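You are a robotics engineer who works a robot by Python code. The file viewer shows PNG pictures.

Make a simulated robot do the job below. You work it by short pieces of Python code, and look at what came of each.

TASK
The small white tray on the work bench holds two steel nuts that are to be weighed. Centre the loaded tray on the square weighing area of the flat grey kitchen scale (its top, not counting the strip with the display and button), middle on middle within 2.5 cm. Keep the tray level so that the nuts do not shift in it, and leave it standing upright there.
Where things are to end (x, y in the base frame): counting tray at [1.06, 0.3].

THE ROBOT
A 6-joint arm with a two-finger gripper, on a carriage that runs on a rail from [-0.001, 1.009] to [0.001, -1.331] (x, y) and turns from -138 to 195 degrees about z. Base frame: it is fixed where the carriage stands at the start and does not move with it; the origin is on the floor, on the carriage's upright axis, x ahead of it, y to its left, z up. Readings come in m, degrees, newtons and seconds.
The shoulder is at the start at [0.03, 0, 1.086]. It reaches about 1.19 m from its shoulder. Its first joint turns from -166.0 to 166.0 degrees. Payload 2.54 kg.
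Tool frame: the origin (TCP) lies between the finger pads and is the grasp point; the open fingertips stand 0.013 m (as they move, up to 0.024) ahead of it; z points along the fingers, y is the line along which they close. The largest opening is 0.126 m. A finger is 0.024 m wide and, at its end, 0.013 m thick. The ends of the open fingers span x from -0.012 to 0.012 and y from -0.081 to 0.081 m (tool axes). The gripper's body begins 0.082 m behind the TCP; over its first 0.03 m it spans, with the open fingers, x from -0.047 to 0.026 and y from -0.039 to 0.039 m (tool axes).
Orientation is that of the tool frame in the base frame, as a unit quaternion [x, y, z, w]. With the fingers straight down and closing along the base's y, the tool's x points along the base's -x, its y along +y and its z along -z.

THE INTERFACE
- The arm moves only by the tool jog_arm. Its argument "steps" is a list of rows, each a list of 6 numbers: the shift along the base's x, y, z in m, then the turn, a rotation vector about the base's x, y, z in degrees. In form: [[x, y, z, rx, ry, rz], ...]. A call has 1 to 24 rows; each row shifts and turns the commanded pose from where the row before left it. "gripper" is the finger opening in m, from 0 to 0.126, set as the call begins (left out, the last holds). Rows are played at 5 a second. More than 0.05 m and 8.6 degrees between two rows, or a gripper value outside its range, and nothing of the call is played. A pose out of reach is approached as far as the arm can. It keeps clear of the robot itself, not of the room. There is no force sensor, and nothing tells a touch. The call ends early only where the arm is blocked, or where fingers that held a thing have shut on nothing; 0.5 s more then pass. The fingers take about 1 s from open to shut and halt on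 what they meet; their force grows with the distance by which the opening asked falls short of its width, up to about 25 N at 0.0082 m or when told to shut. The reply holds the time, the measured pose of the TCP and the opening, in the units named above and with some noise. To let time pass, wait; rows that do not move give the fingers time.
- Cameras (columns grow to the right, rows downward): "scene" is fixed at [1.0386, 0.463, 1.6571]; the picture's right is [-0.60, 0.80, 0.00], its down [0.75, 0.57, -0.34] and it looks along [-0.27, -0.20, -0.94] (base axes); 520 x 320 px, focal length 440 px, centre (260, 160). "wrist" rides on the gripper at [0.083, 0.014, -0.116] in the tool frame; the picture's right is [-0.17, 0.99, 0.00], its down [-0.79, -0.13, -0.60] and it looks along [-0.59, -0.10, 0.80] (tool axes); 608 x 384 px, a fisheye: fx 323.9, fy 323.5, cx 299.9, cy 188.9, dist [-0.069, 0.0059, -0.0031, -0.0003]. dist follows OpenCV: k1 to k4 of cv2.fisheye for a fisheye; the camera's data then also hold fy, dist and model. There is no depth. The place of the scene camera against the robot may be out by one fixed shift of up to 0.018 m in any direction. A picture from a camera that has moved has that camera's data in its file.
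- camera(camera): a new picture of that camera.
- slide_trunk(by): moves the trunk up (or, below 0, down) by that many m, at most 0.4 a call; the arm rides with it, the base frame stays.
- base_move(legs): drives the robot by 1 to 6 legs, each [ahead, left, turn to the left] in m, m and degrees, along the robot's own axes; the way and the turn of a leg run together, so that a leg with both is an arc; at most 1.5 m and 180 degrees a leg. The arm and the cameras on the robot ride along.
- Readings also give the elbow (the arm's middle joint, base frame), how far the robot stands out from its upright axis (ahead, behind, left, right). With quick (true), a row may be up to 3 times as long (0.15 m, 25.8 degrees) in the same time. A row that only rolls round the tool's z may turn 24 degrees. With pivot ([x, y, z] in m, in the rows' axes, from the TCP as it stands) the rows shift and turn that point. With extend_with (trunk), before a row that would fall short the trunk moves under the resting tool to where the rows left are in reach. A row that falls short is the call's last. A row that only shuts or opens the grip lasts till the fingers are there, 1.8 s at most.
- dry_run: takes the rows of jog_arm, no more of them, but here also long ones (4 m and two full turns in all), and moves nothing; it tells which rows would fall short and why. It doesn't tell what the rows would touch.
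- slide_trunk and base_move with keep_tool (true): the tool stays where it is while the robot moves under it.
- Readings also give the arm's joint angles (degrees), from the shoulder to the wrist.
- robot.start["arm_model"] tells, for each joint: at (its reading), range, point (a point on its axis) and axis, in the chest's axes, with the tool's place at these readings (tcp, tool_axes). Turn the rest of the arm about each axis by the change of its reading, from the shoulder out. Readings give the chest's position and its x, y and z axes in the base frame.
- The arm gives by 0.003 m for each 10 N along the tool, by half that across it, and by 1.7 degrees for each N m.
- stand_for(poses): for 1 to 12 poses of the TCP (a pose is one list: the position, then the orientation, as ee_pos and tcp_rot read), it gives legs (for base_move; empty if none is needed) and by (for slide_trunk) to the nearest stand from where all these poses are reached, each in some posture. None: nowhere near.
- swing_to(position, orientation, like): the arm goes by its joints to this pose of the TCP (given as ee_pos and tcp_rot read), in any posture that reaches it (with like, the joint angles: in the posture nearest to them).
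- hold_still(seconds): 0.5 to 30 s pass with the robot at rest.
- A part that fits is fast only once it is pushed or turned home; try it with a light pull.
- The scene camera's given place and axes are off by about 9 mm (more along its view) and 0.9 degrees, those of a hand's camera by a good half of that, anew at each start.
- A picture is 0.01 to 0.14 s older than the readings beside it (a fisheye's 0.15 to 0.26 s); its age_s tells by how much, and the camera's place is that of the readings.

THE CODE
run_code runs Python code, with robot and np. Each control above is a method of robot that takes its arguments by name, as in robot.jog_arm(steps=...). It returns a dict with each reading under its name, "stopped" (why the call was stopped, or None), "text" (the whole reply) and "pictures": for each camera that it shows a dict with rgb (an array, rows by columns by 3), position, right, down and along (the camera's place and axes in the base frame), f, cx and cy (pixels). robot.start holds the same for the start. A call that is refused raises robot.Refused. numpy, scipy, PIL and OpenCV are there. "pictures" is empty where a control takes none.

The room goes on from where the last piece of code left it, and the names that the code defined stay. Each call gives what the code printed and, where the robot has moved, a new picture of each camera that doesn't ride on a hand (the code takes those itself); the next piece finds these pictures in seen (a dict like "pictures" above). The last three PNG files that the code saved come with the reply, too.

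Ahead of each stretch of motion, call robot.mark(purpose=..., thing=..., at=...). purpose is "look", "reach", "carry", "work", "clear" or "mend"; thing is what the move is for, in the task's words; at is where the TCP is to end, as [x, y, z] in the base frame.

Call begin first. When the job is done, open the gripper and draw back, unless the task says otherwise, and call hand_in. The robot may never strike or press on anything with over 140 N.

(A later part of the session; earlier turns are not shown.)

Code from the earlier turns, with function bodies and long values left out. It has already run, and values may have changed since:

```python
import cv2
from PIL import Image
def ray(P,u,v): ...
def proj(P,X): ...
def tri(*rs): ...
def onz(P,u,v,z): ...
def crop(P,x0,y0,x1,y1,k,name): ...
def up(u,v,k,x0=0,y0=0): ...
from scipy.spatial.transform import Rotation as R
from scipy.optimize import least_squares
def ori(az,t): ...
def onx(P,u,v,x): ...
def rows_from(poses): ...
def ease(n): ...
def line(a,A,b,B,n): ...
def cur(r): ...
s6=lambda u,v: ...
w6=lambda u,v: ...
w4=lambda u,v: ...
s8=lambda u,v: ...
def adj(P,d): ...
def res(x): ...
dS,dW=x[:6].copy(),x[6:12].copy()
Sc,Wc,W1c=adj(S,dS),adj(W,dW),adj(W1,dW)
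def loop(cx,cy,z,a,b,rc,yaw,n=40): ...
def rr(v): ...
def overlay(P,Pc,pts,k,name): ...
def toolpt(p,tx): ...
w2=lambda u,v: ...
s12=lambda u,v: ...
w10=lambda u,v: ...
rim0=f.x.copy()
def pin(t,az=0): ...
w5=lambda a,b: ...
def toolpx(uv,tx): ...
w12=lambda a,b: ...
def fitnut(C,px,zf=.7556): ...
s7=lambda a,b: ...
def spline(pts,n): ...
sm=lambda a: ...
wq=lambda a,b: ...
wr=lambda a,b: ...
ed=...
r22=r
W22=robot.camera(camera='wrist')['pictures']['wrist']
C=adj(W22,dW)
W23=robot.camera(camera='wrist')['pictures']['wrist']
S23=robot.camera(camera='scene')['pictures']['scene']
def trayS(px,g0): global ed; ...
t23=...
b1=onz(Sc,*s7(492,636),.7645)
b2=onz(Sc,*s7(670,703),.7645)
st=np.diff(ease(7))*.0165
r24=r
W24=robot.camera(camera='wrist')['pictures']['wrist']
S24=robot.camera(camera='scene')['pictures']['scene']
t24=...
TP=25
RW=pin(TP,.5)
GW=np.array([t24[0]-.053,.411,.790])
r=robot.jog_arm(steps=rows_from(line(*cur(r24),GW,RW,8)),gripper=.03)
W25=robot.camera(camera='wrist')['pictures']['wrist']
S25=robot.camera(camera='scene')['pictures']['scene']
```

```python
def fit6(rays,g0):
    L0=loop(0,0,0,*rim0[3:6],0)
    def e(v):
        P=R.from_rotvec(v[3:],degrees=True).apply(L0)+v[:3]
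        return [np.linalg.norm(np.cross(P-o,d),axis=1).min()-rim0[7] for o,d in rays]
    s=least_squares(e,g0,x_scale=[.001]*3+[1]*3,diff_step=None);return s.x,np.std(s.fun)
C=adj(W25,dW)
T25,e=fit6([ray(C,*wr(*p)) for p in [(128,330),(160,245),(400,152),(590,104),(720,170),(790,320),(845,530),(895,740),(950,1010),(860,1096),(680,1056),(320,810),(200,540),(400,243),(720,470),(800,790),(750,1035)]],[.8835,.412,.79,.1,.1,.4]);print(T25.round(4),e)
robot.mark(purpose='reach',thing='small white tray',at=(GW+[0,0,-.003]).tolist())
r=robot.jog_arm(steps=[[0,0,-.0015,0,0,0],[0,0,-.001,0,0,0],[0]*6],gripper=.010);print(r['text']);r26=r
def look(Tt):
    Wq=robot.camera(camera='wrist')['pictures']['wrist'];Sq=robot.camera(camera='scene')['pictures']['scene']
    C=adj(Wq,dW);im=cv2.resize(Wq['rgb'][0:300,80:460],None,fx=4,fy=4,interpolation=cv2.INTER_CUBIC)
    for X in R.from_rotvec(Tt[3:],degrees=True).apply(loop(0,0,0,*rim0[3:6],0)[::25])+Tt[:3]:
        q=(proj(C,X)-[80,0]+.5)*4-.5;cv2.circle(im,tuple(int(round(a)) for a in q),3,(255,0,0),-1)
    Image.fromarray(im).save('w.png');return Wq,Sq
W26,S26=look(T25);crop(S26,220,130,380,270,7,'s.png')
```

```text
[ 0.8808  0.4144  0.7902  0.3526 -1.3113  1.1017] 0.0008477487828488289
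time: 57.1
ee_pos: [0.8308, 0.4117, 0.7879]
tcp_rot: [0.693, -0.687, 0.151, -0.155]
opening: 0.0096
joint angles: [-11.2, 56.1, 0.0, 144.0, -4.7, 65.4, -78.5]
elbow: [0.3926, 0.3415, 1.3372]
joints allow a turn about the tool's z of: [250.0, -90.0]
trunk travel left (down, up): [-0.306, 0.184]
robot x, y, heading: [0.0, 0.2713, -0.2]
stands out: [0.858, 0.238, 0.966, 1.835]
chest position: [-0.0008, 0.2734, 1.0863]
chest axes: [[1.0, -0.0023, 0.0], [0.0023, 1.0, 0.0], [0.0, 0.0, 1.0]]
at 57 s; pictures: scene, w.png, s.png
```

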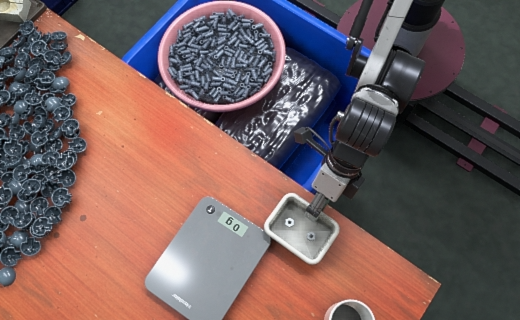

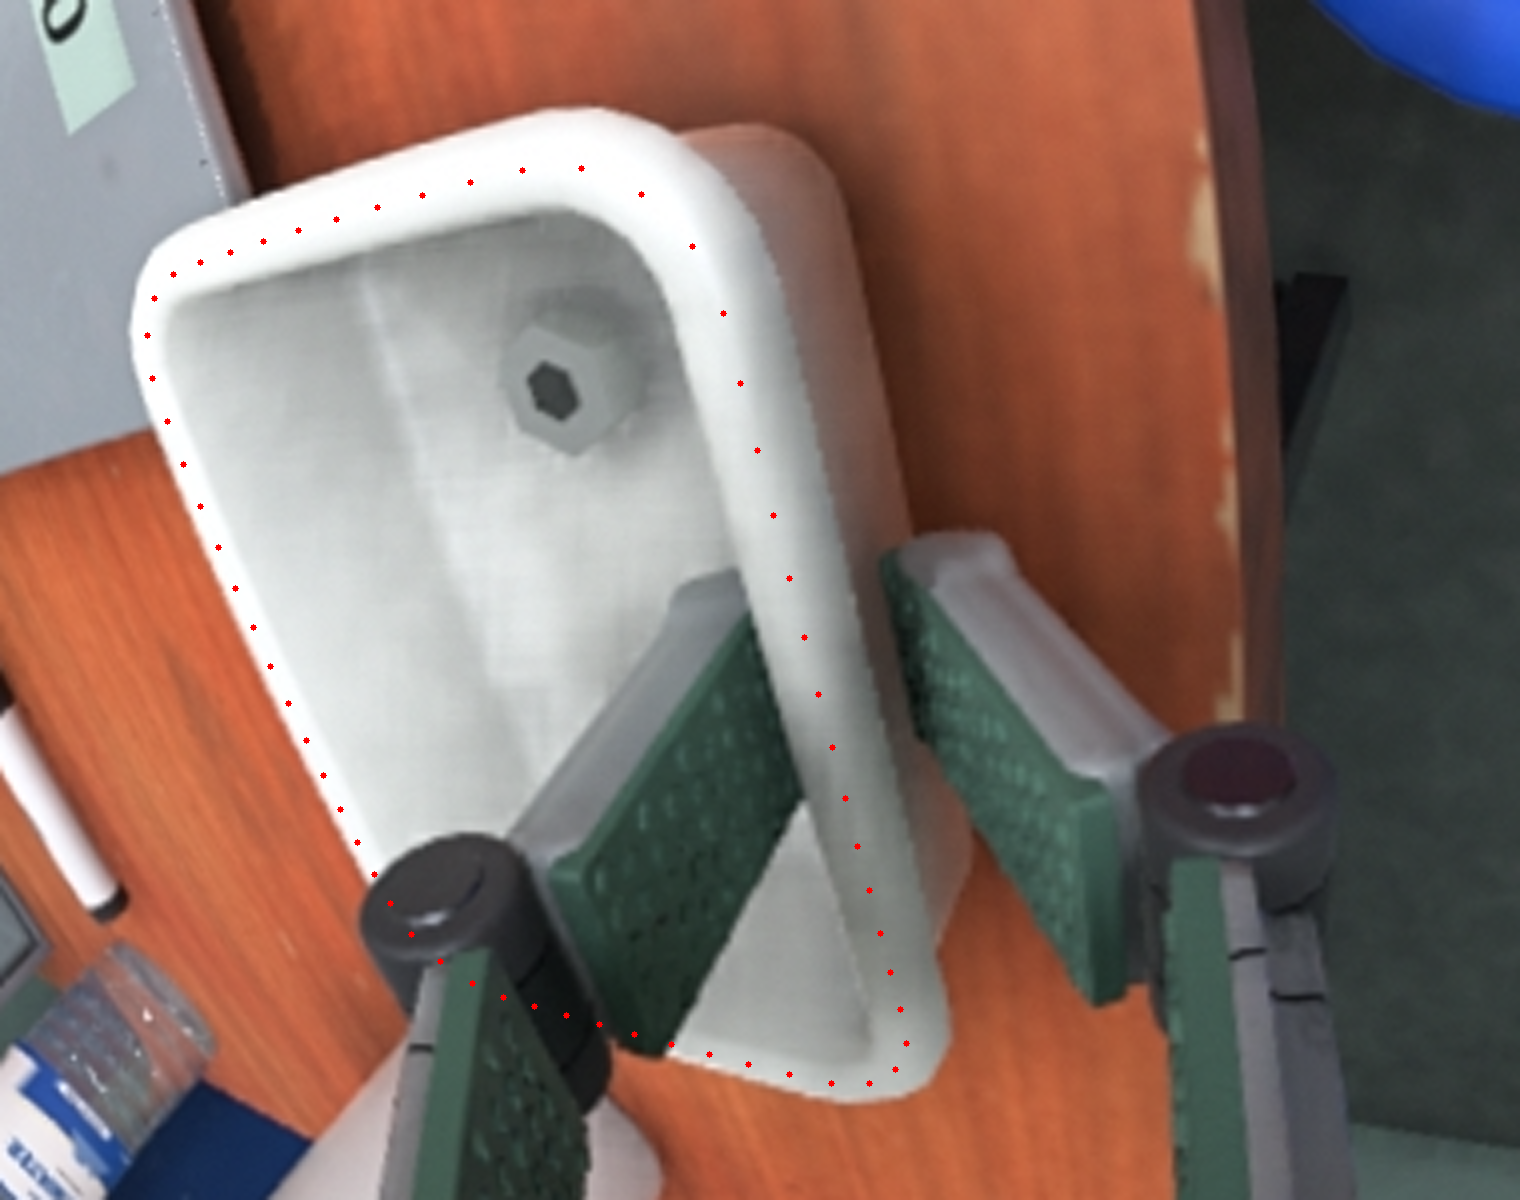

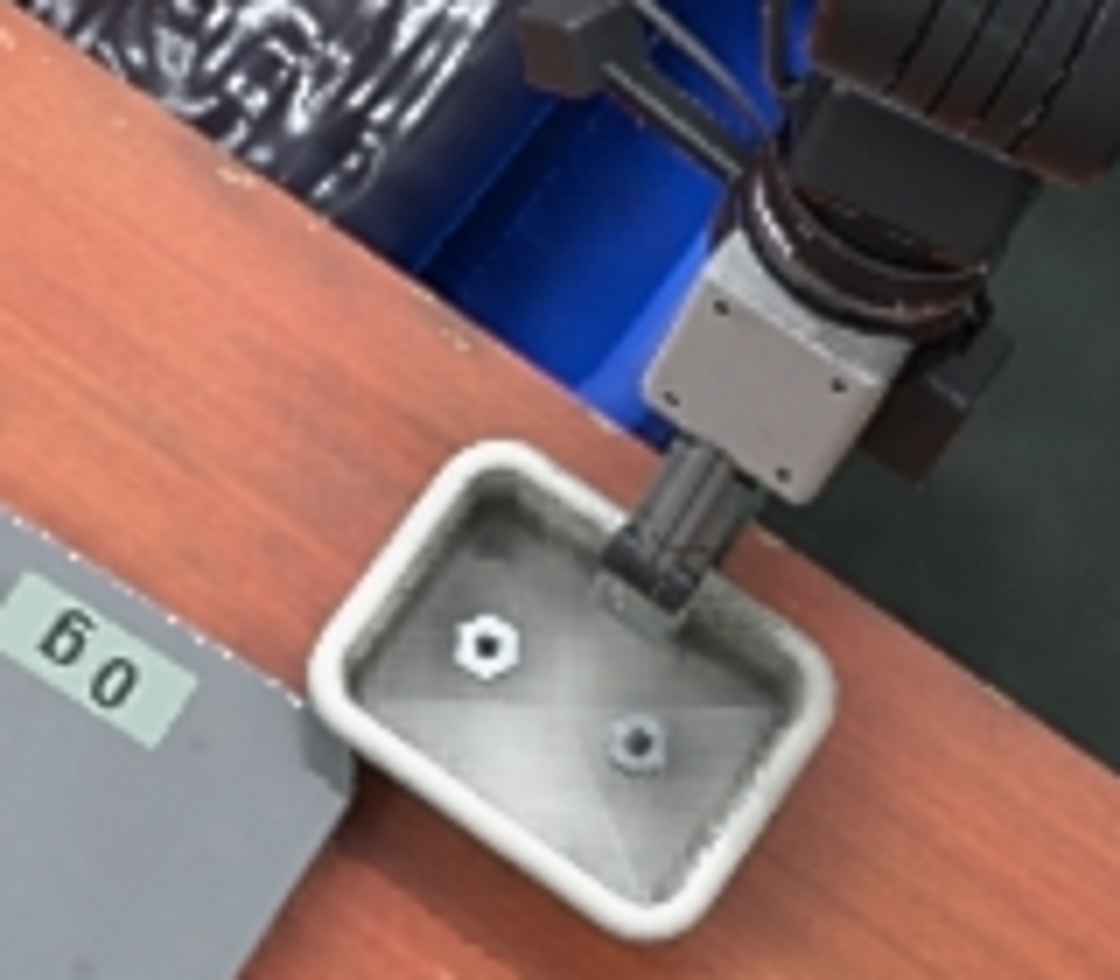

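```python
r=robot.jog_arm(steps=[[0]*6],gripper=0.0);print(r['text']);r27=r
W27,S27=look(T25);crop(S27,220,130,380,270,7,'s.png')
```

```text
time: 57.9
ee_pos: [0.8307, 0.4116, 0.7879]
tcp_rot: [0.694, -0.687, 0.152, -0.155]
opening: 0.0035
joint angles: [-11.2, 56.2, 0.0, 143.9, -4.7, 65.4, -78.5]
elbow: [0.3926, 0.3415, 1.3372]
joints allow a turn about the tool's z of: [250.0, -90.0]
trunk travel left (down, up): [-0.306, 0.184]
robot x, y, heading: [0.0, 0.2713, -0.2]
stands out: [0.856, 0.238, 0.966, 1.835]
chest position: [-0.0008, 0.2734, 1.0863]
chest axes: [[1.0, -0.0023, 0.0], [0.0023, 1.0, 0.0], [0.0, 0.0, 1.0]]
at 58 s; pictures: scene, w.png, s.png
```

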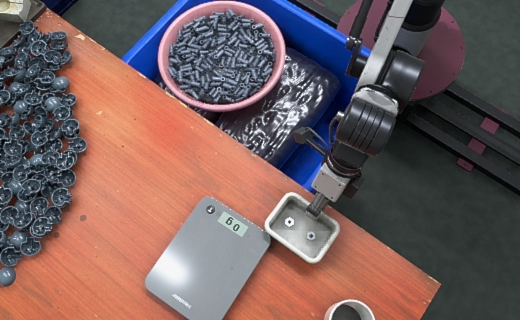

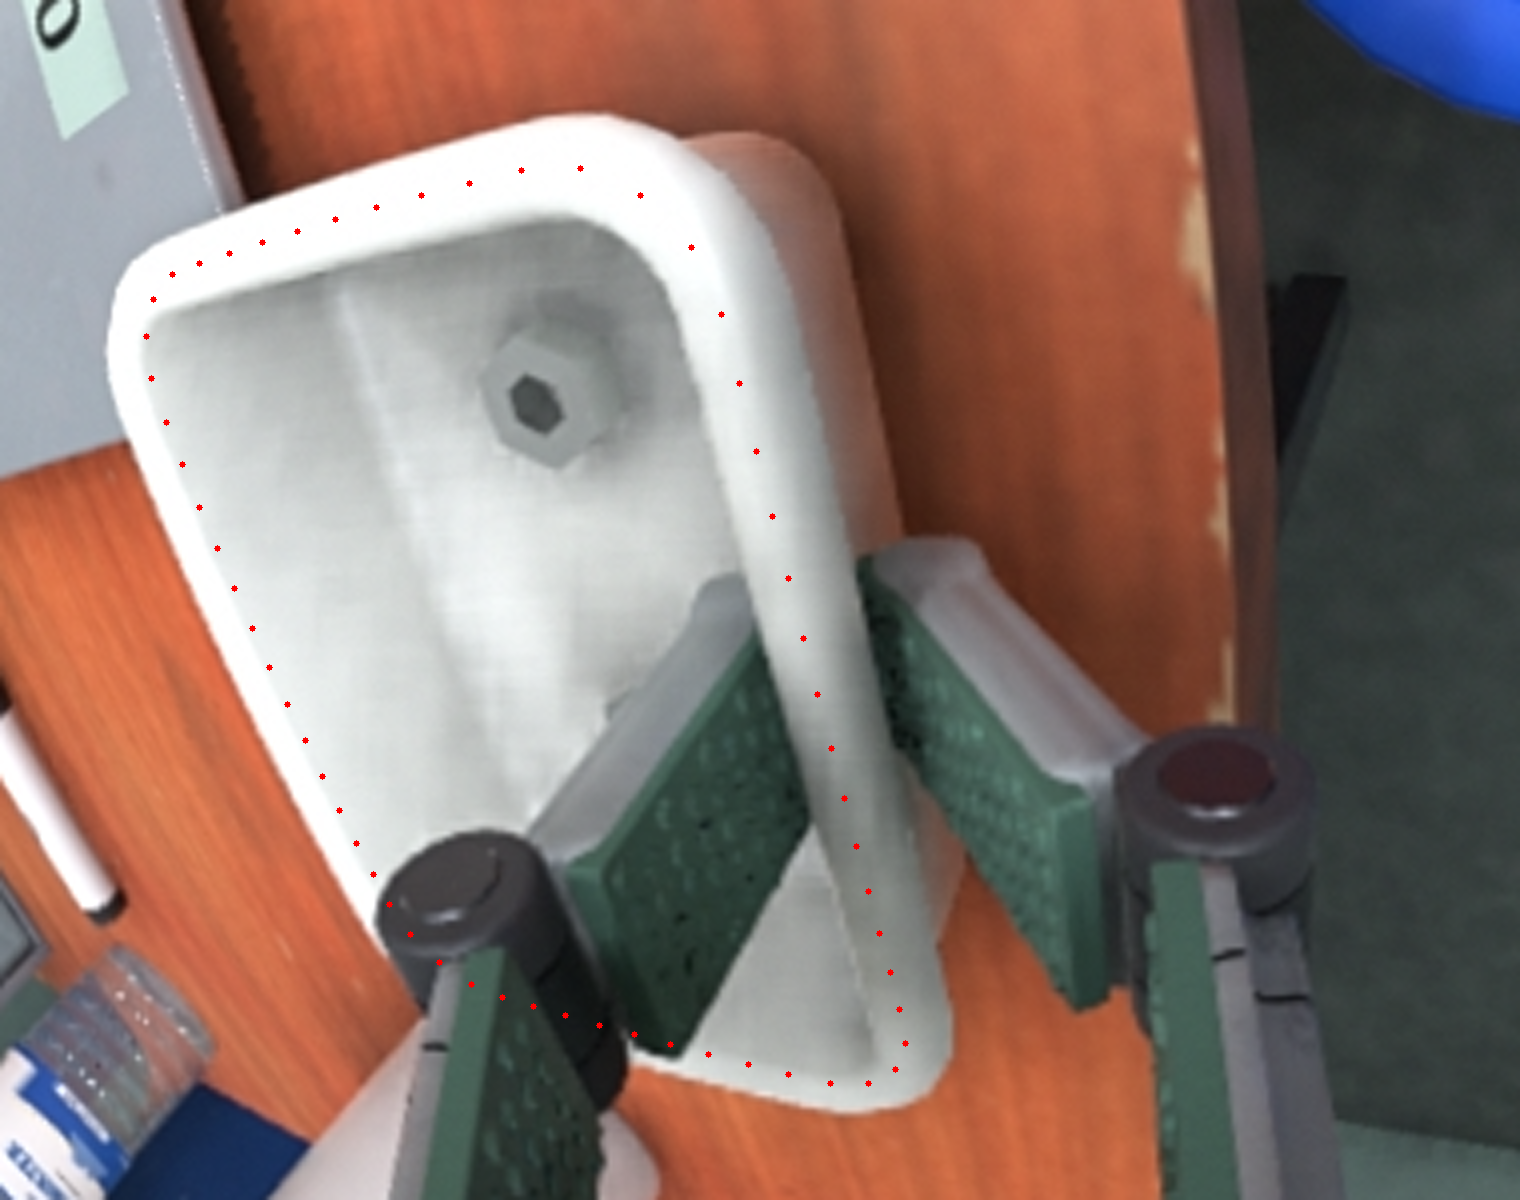

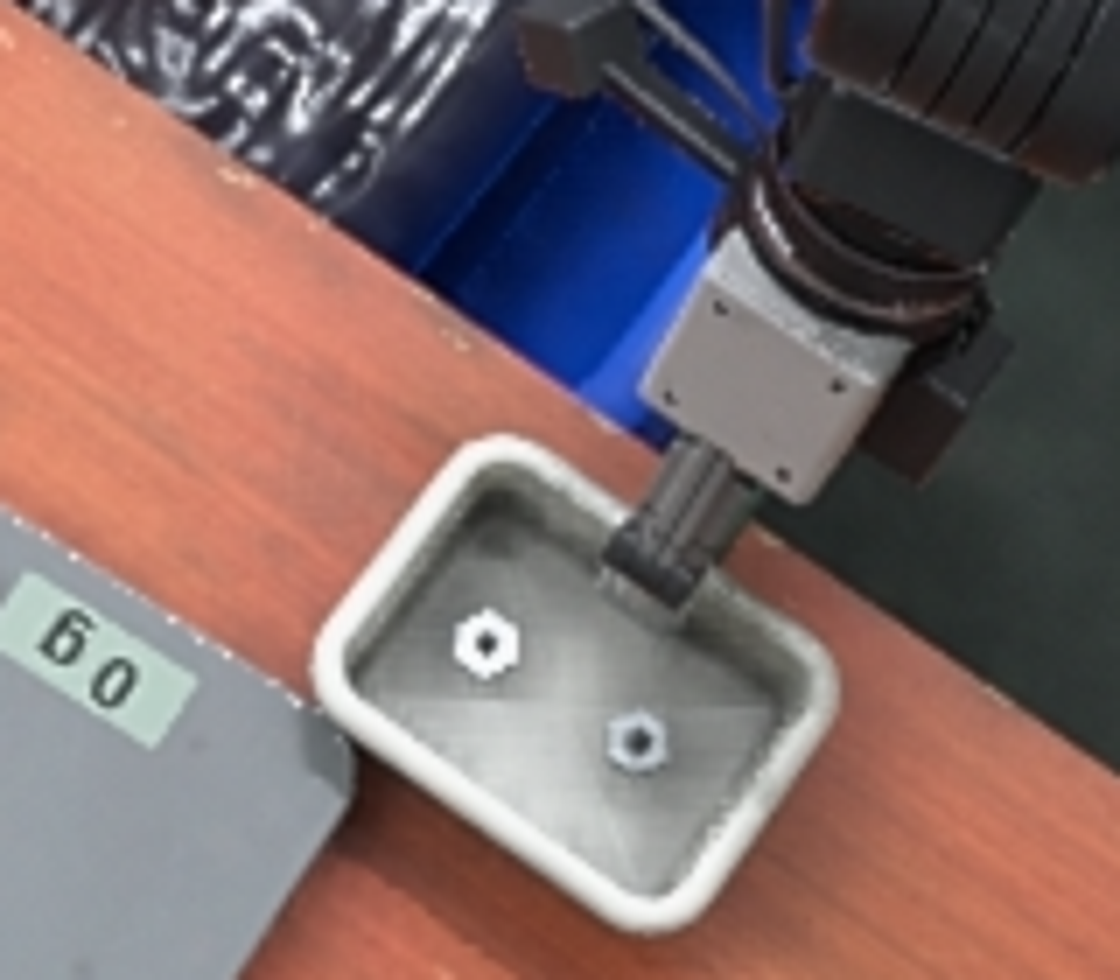

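```python
C=adj(W27,dW)
T27,e=fit6([ray(C,*wr(*p)) for p in [(107,350),(140,258),(400,160),(595,113),(725,175),(793,310),(850,530),(900,750),(952,1020),(860,1112),(680,1071),(300,820),(180,555),(400,252),(722,470),(803,790),(750,1048)]],T25);print(T27.round(4),e,(T27-T25).round(4))
dt=float(np.clip(T25[4]-T27[4],0,5))
p27,R27=cur(r27)
robot.mark(purpose='carry',thing='small white tray',at=[1.013,.297,.807])
r=robot.jog_arm(steps=rows_from(line(p27,R27,p27+[0,0,.008],R.from_euler('y',dt,degrees=True)*R27,4)));print(r['text']);r28=r
def ride(Tt,ra,rb):
    (a,A),(b,B)=cur(ra),cur(rb);Dq=B*A.inv()
    return np.r_[b+Dq.apply(Tt[:3]-a),(Dq*R.from_rotvec(Tt[3:],degrees=True)).as_rotvec(degrees=True)]
W28,S28=look(ride(T27,r27,r28));crop(S28,220,130,380,270,7,'s.png')
```

```text
[ 0.8789  0.4142  0.7914  0.1133 -3.2943  0.5915] 0.0007835938726050217 [-1.900e-03 -2.000e-04  1.300e-03 -2.393e-01 -1.983e+00 -5.102e-01]
time: 59.3
ee_pos: [0.8301, 0.4102, 0.7952]
tcp_rot: [0.696, -0.69, 0.139, -0.145]
opening: 0.0035
joint angles: [-10.9, 55.5, 0.0, 142.4, -4.0, 67.1, -78.8]
elbow: [0.3895, 0.3427, 1.3397]
joints allow a turn about the tool's z of: [250.0, -90.0]
trunk travel left (down, up): [-0.306, 0.184]
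robot x, y, heading: [0.0, 0.2713, -0.2]
stands out: [0.857, 0.238, 0.966, 1.835]
chest position: [-0.0008, 0.2734, 1.0864]
chest axes: [[1.0, -0.0023, 0.0], [0.0023, 1.0, 0.0], [0.0, 0.0, 1.0]]
at 59 s; pictures: scene, w.png, s.png
```

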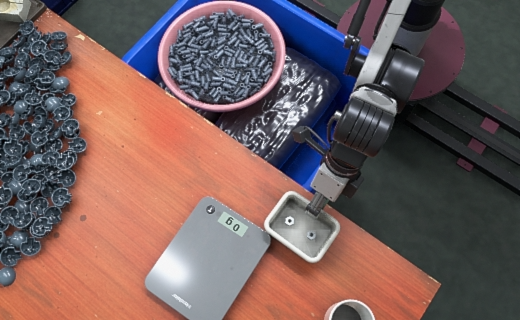

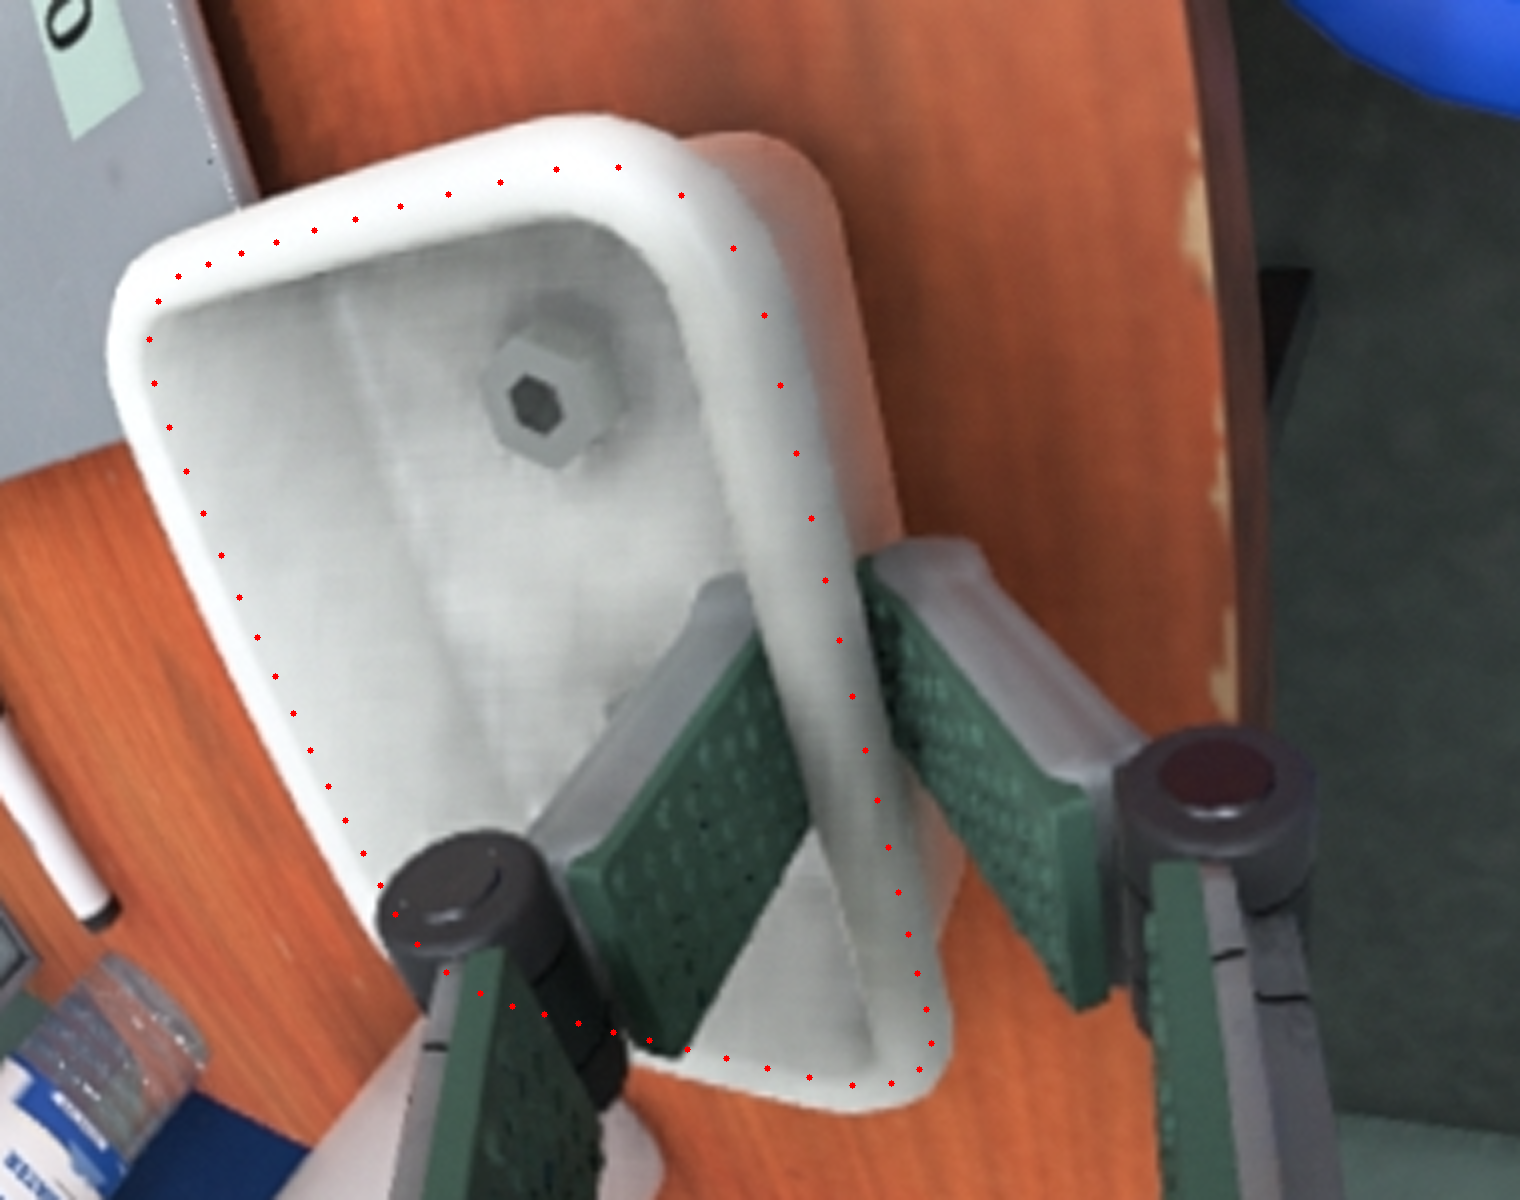

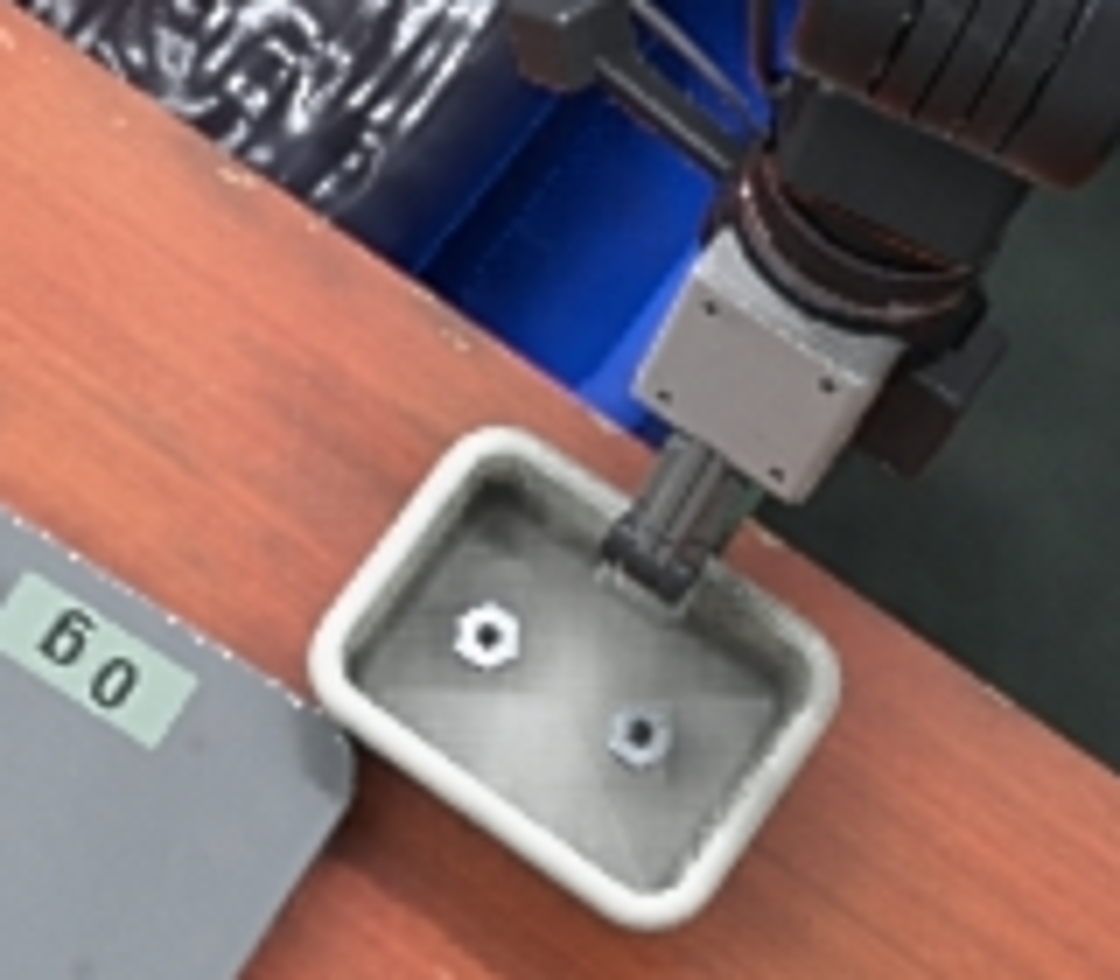

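```python
pc=p27+[0,0,.008];Rc=R.from_euler('y',dt,degrees=True)*R27
PL=np.array([1.013,.297,.8065]);n=24;t=np.linspace(0,1,n+1)
ps=[(np.r_[pc[:2]+(PL-pc)[:2]*sm((a-.15)/.8),pc[2]+(.829-pc[2])*sm(a/.25)+(PL[2]+.007-.829)*sm((a-.72)/.28)],R.from_euler('z',4.2*sm((a-.15)/.8),degrees=True)*Rc) for a in t]
rw=rows_from(ps);d=robot.dry_run(steps=rw)['text'];print(d);assert 'every row' in d
robot.mark(purpose='carry',thing='small white tray',at=PL.tolist())
r=robot.jog_arm(steps=rw);print(r['text']);r29=r
W29=robot.camera(camera='wrist')['pictures']['wrist'];S29=robot.camera(camera='scene')['pictures']['scene']
crop(W29,80,0,460,300,4,'w.png');crop(S29,130,160,390,320,6,'s.png')
```

```text
every row is in reach
time: 64.3
ee_pos: [1.0135, 0.2968, 0.8128]
tcp_rot: [0.721, -0.662, 0.137, -0.15]
opening: 0.0035
joint angles: [-1.2, 72.1, 0.0, 118.0, 1.6, 66.6, -94.1]
elbow: [0.4538, 0.2806, 1.2225]
joints allow a turn about the tool's z of: [260.0, -70.0]
trunk travel left (down, up): [-0.306, 0.184]
robot x, y, heading: [0.0, 0.2713, -0.2]
stands out: [1.04, 0.237, 0.966, 1.835]
chest position: [-0.0008, 0.2734, 1.0864]
chest axes: [[1.0, -0.0023, -0.0001], [0.0023, 1.0, 0.0], [0.0001, 0.0, 1.0]]
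at 64 s; pictures: scene, w.png, s.png
```

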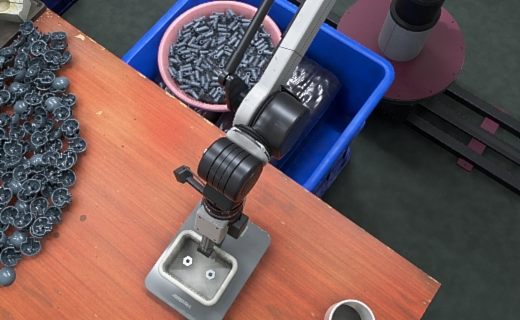

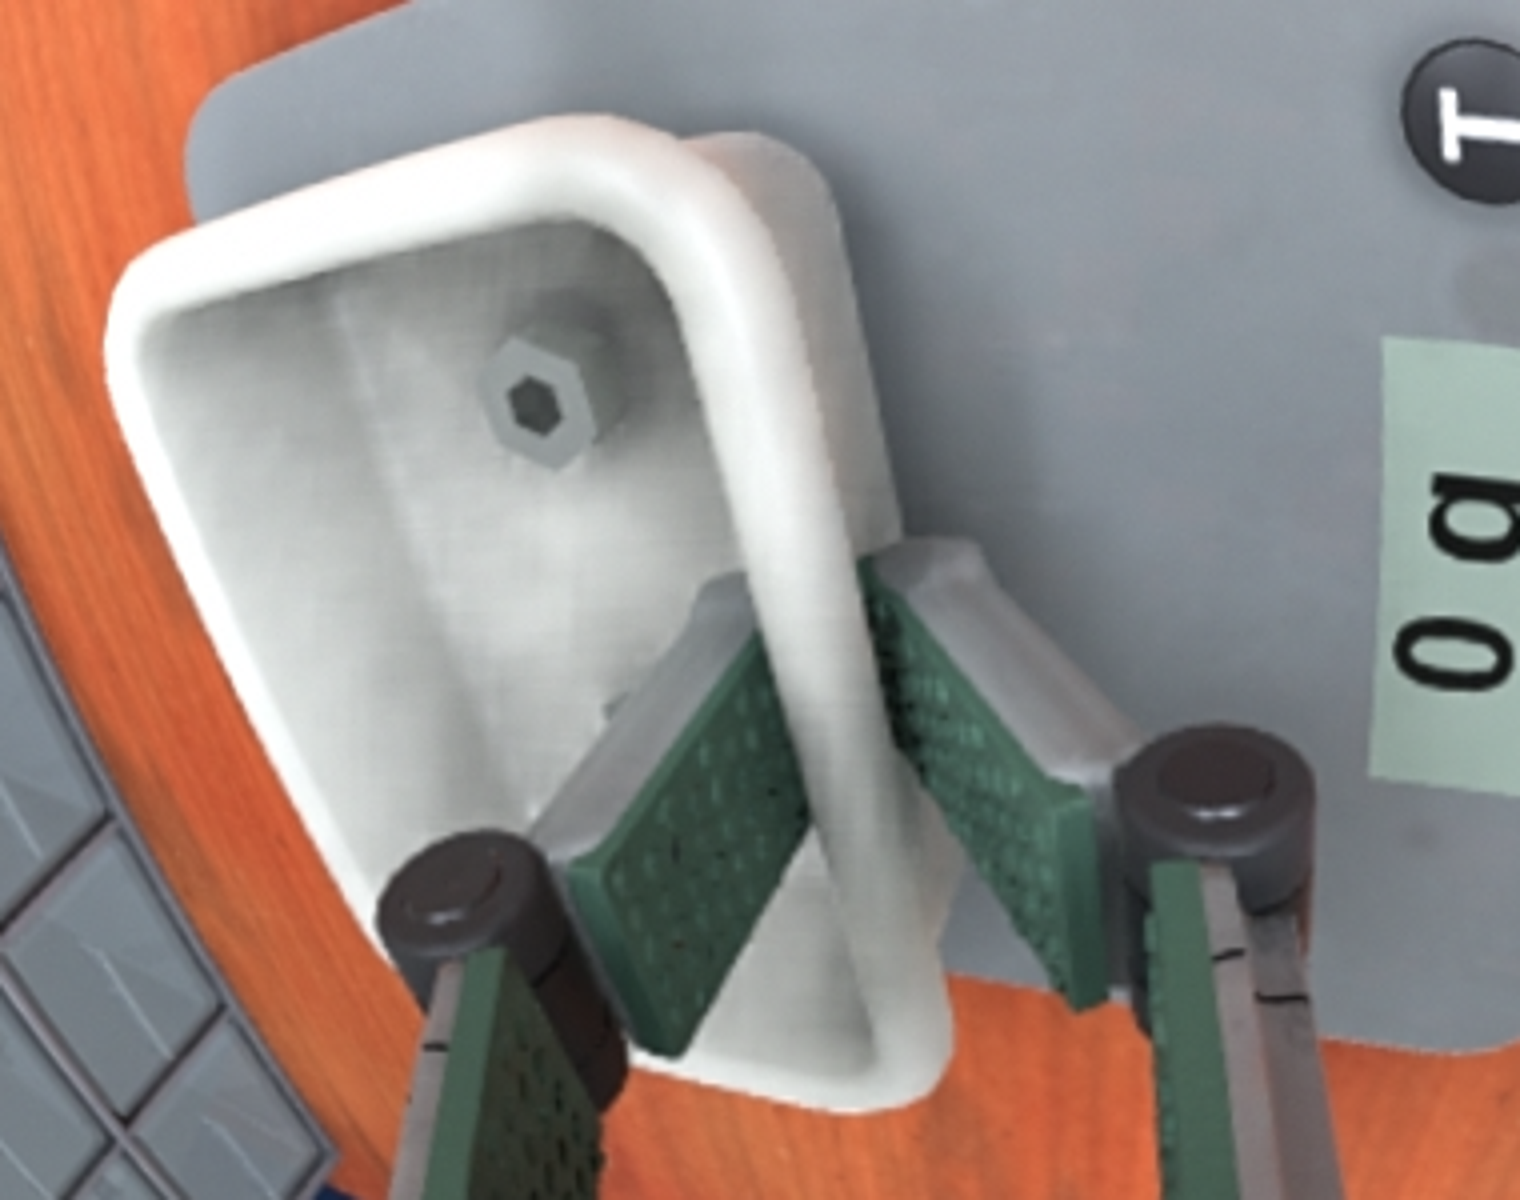

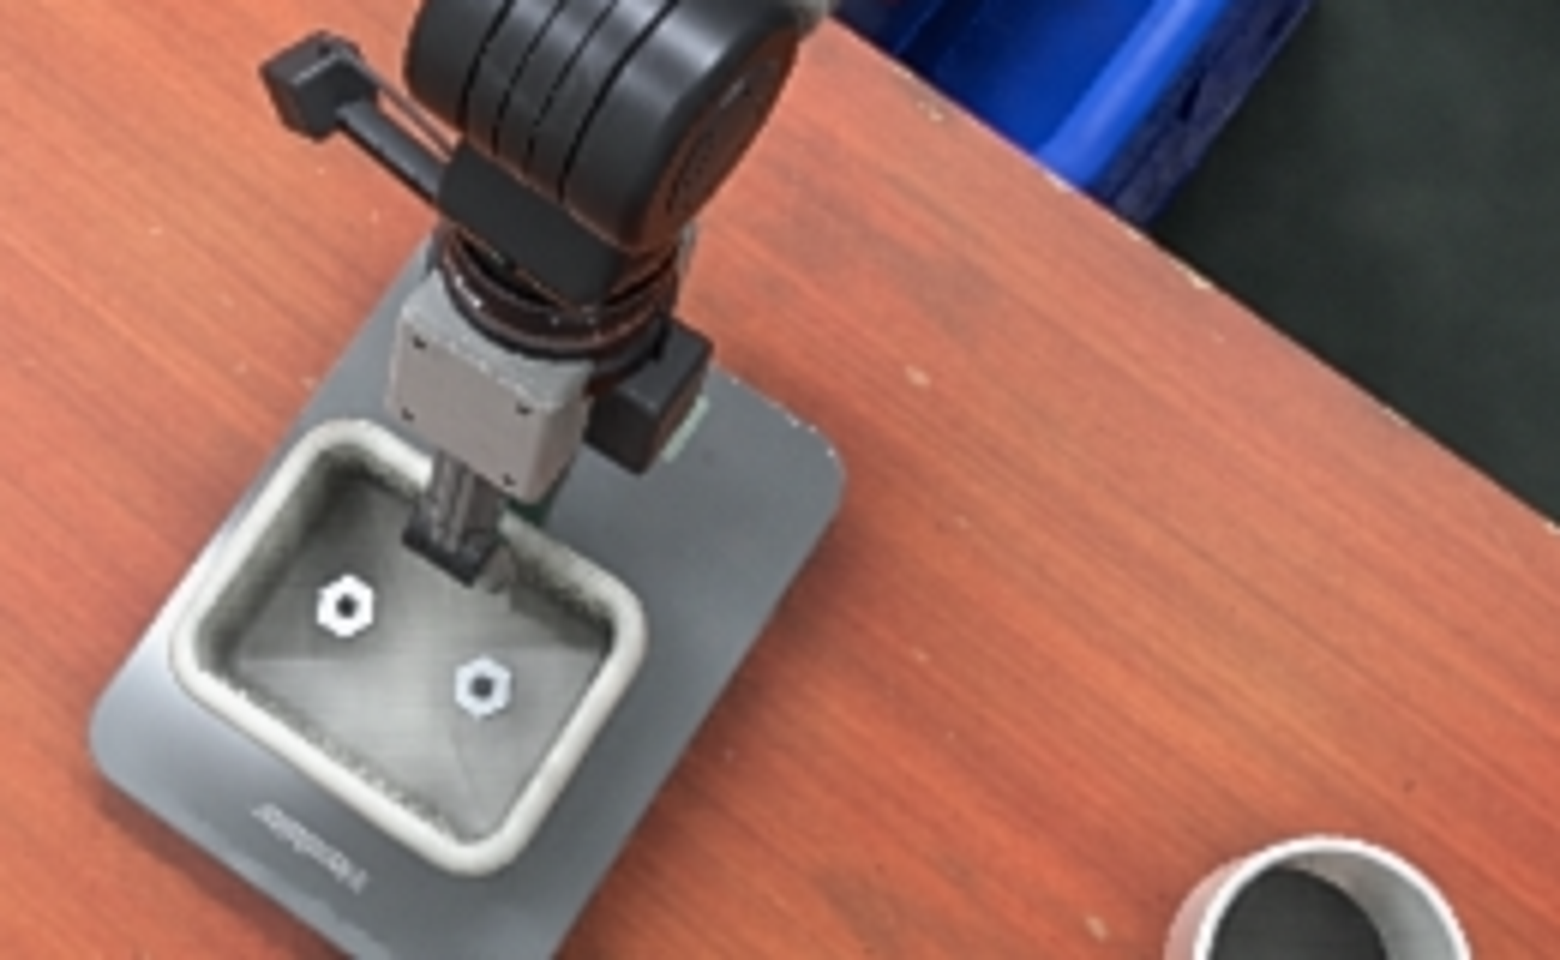

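```python
print(onz(Sc,*s6(414,646),.7895))
r=robot.jog_arm(steps=[[0,0,-z,0,0,0] for z in (.001,.0022,.002,.0013,.0007)]);print(r['text']);r30=r
W30=robot.camera(camera='wrist')['pictures']['wrist']
crop(W30,80,0,560,300,3,'w.png')
```

```text
[1.067008   0.29727456 0.7895    ]
time: 65.7
ee_pos: [1.0118, 0.2967, 0.8054]
tcp_rot: [0.721, -0.662, 0.136, -0.15]
opening: 0.0035
joint angles: [-1.2, 72.7, 0.0, 118.5, 1.8, 66.7, -94.2]
elbow: [0.4538, 0.2809, 1.2198]
joints allow a turn about the tool's z of: [260.0, -70.0]
trunk travel left (down, up): [-0.306, 0.184]
robot x, y, heading: [0.0, 0.2713, -0.2]
stands out: [1.04, 0.238, 0.966, 1.835]
chest position: [-0.0009, 0.2734, 1.0864]
chest axes: [[1.0, -0.0023, 0.0], [0.0023, 1.0, 0.0], [0.0, 0.0, 1.0]]
at 66 s; pictures: scene, w.png
```

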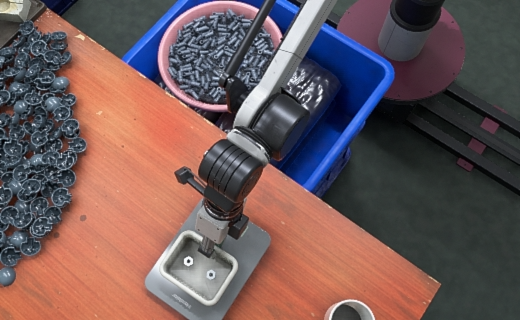

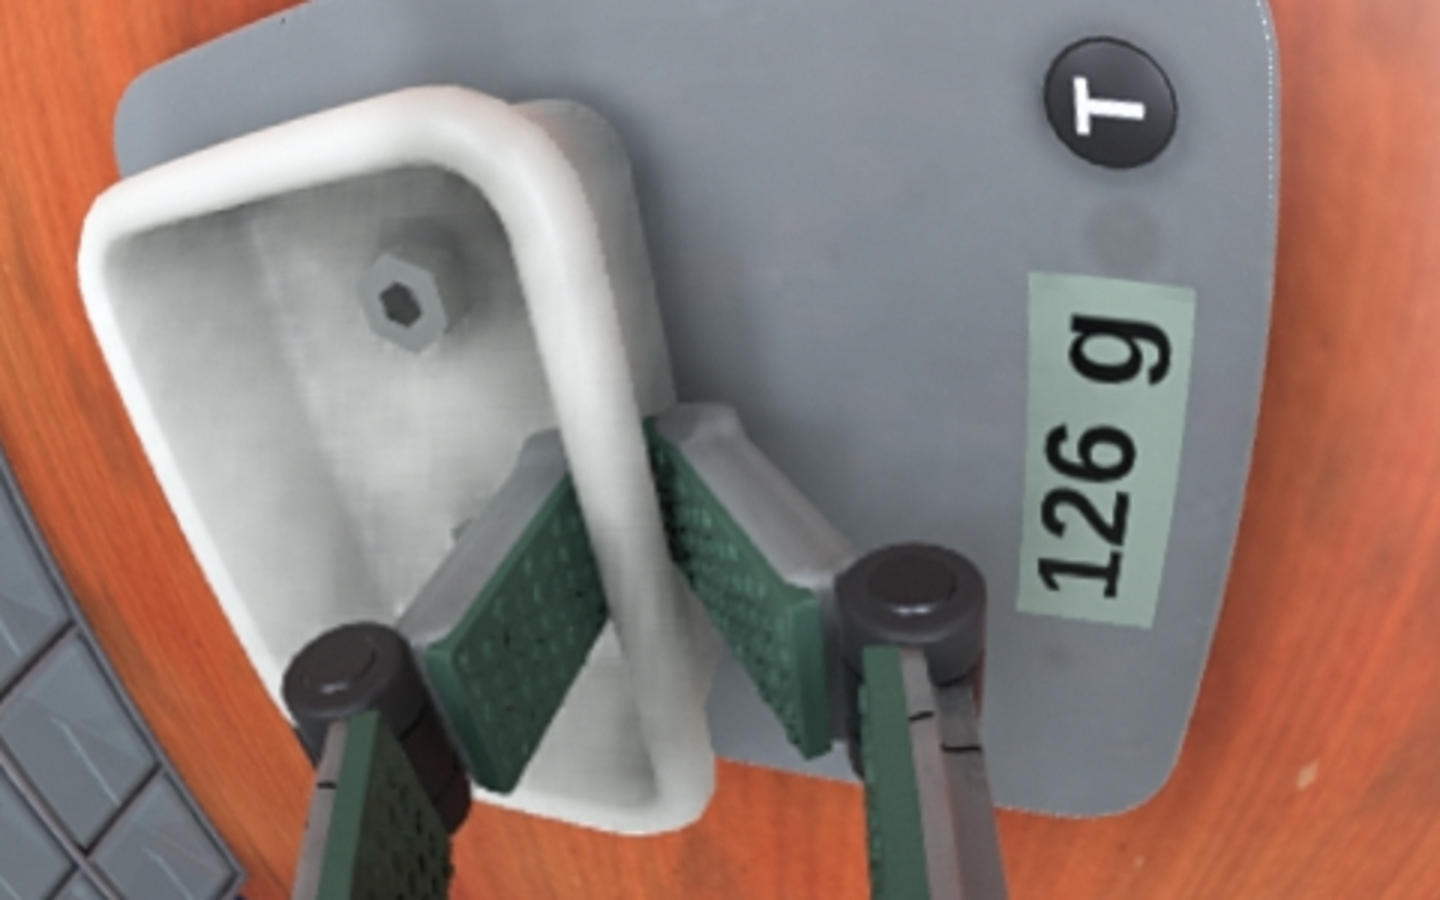

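```python
robot.mark(purpose='clear',thing='small white tray',at=[.90,.29,.95])
r=robot.jog_arm(steps=[[0]*6],gripper=.028);print(r['text']);r31=r
W31=robot.camera(camera='wrist')['pictures']['wrist']
crop(W31,80,0,560,300,3,'w.png')
```

```text
time: 66.2
ee_pos: [1.0118, 0.2967, 0.8053]
tcp_rot: [0.721, -0.663, 0.136, -0.15]
opening: 0.0269
joint angles: [-1.1, 72.7, 0.0, 118.5, 1.8, 66.7, -94.2]
elbow: [0.4538, 0.2809, 1.2198]
joints allow a turn about the tool's z of: [260.0, -70.0]
trunk travel left (down, up): [-0.306, 0.184]
robot x, y, heading: [0.0, 0.2713, -0.2]
stands out: [1.046, 0.238, 0.966, 1.835]
chest position: [-0.0008, 0.2734, 1.0863]
chest axes: [[1.0, -0.0023, 0.0], [0.0023, 1.0, 0.0], [0.0, 0.0, 1.0]]
at 66 s; pictures: scene, w.png
```

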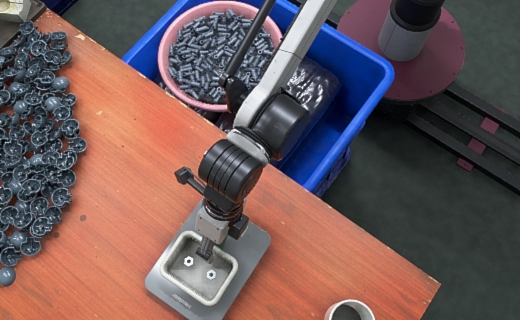

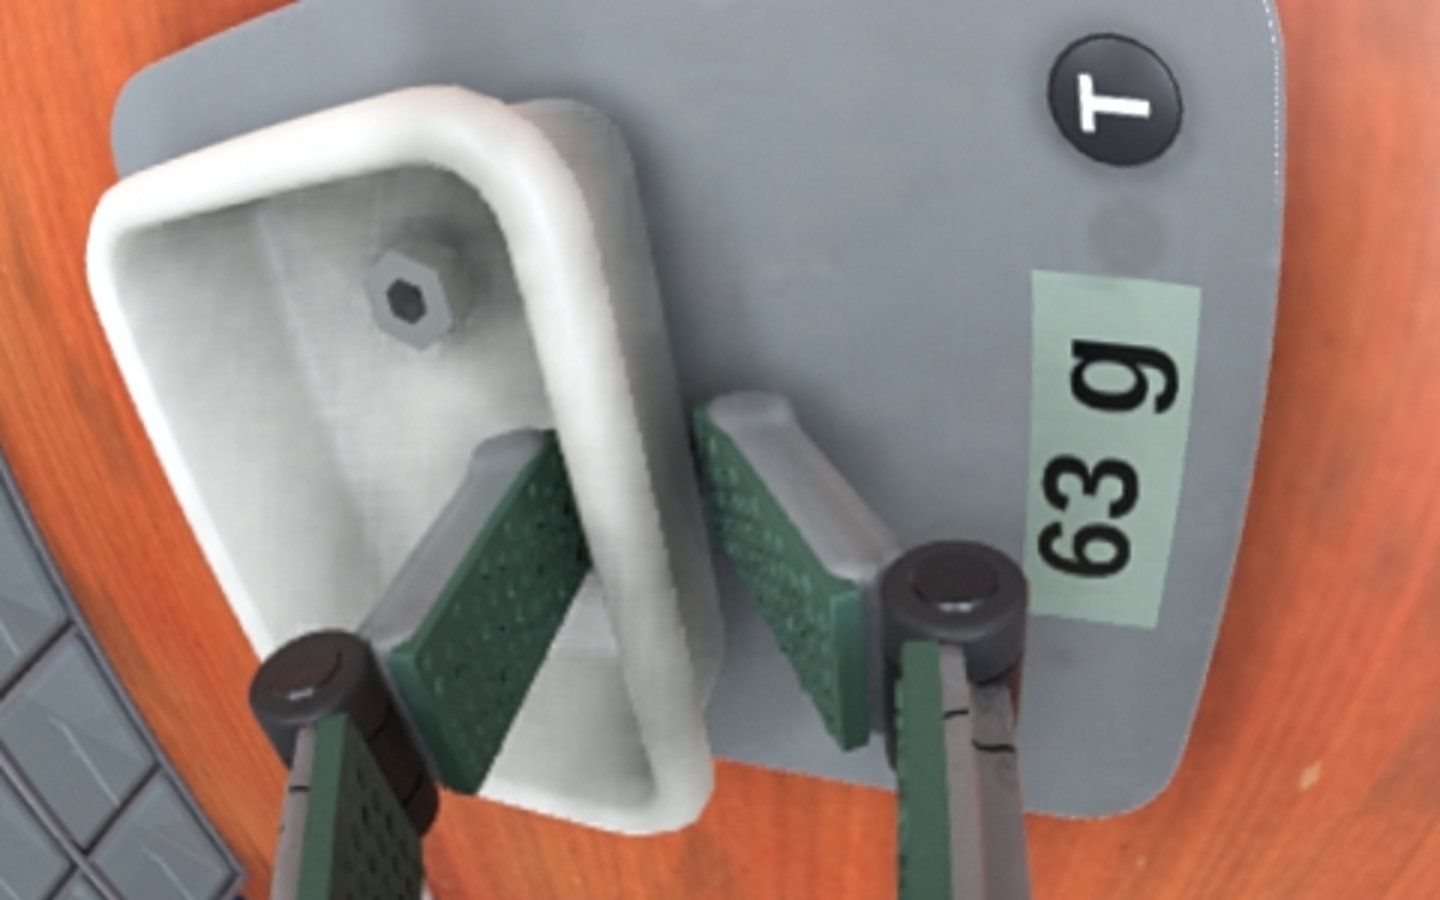

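```python
p31,R31=cur(r31);End=np.array([.93,.29,.94])
robot.mark(purpose='clear',thing='small white tray',at=End.tolist())
P=spline([p31,p31+[-.007,-.0005,.03],p31+[-.022,-.002,.068],End],10)
r=robot.jog_arm(steps=rows_from([(p,R31) for p in P]),gripper=.04);print(r['text'])
W32=robot.camera(camera='wrist')['pictures']['wrist'];S32=robot.camera(camera='scene')['pictures']['scene']
crop(W32,0,0,608,384,2,'w.png');crop(S32,130,160,390,320,6,'s.png')
```

```text
time: 68.7
ee_pos: [0.9309, 0.2897, 0.939]
tcp_rot: [0.721, -0.662, 0.137, -0.15]
opening: 0.0388
joint angles: [-0.7, 51.6, 0.0, 120.2, 2.0, 66.6, -94.7]
elbow: [0.3792, 0.279, 1.3642]
joints allow a turn about the tool's z of: [260.0, -70.0]
trunk travel left (down, up): [-0.306, 0.184]
robot x, y, heading: [0.0, 0.2713, -0.2]
stands out: [0.969, 0.238, 0.966, 1.835]
chest position: [-0.0009, 0.2734, 1.0863]
chest axes: [[1.0, -0.0023, 0.0001], [0.0023, 1.0, 0.0], [-0.0001, 0.0, 1.0]]
at 69 s; pictures: scene, w.png, s.png
```

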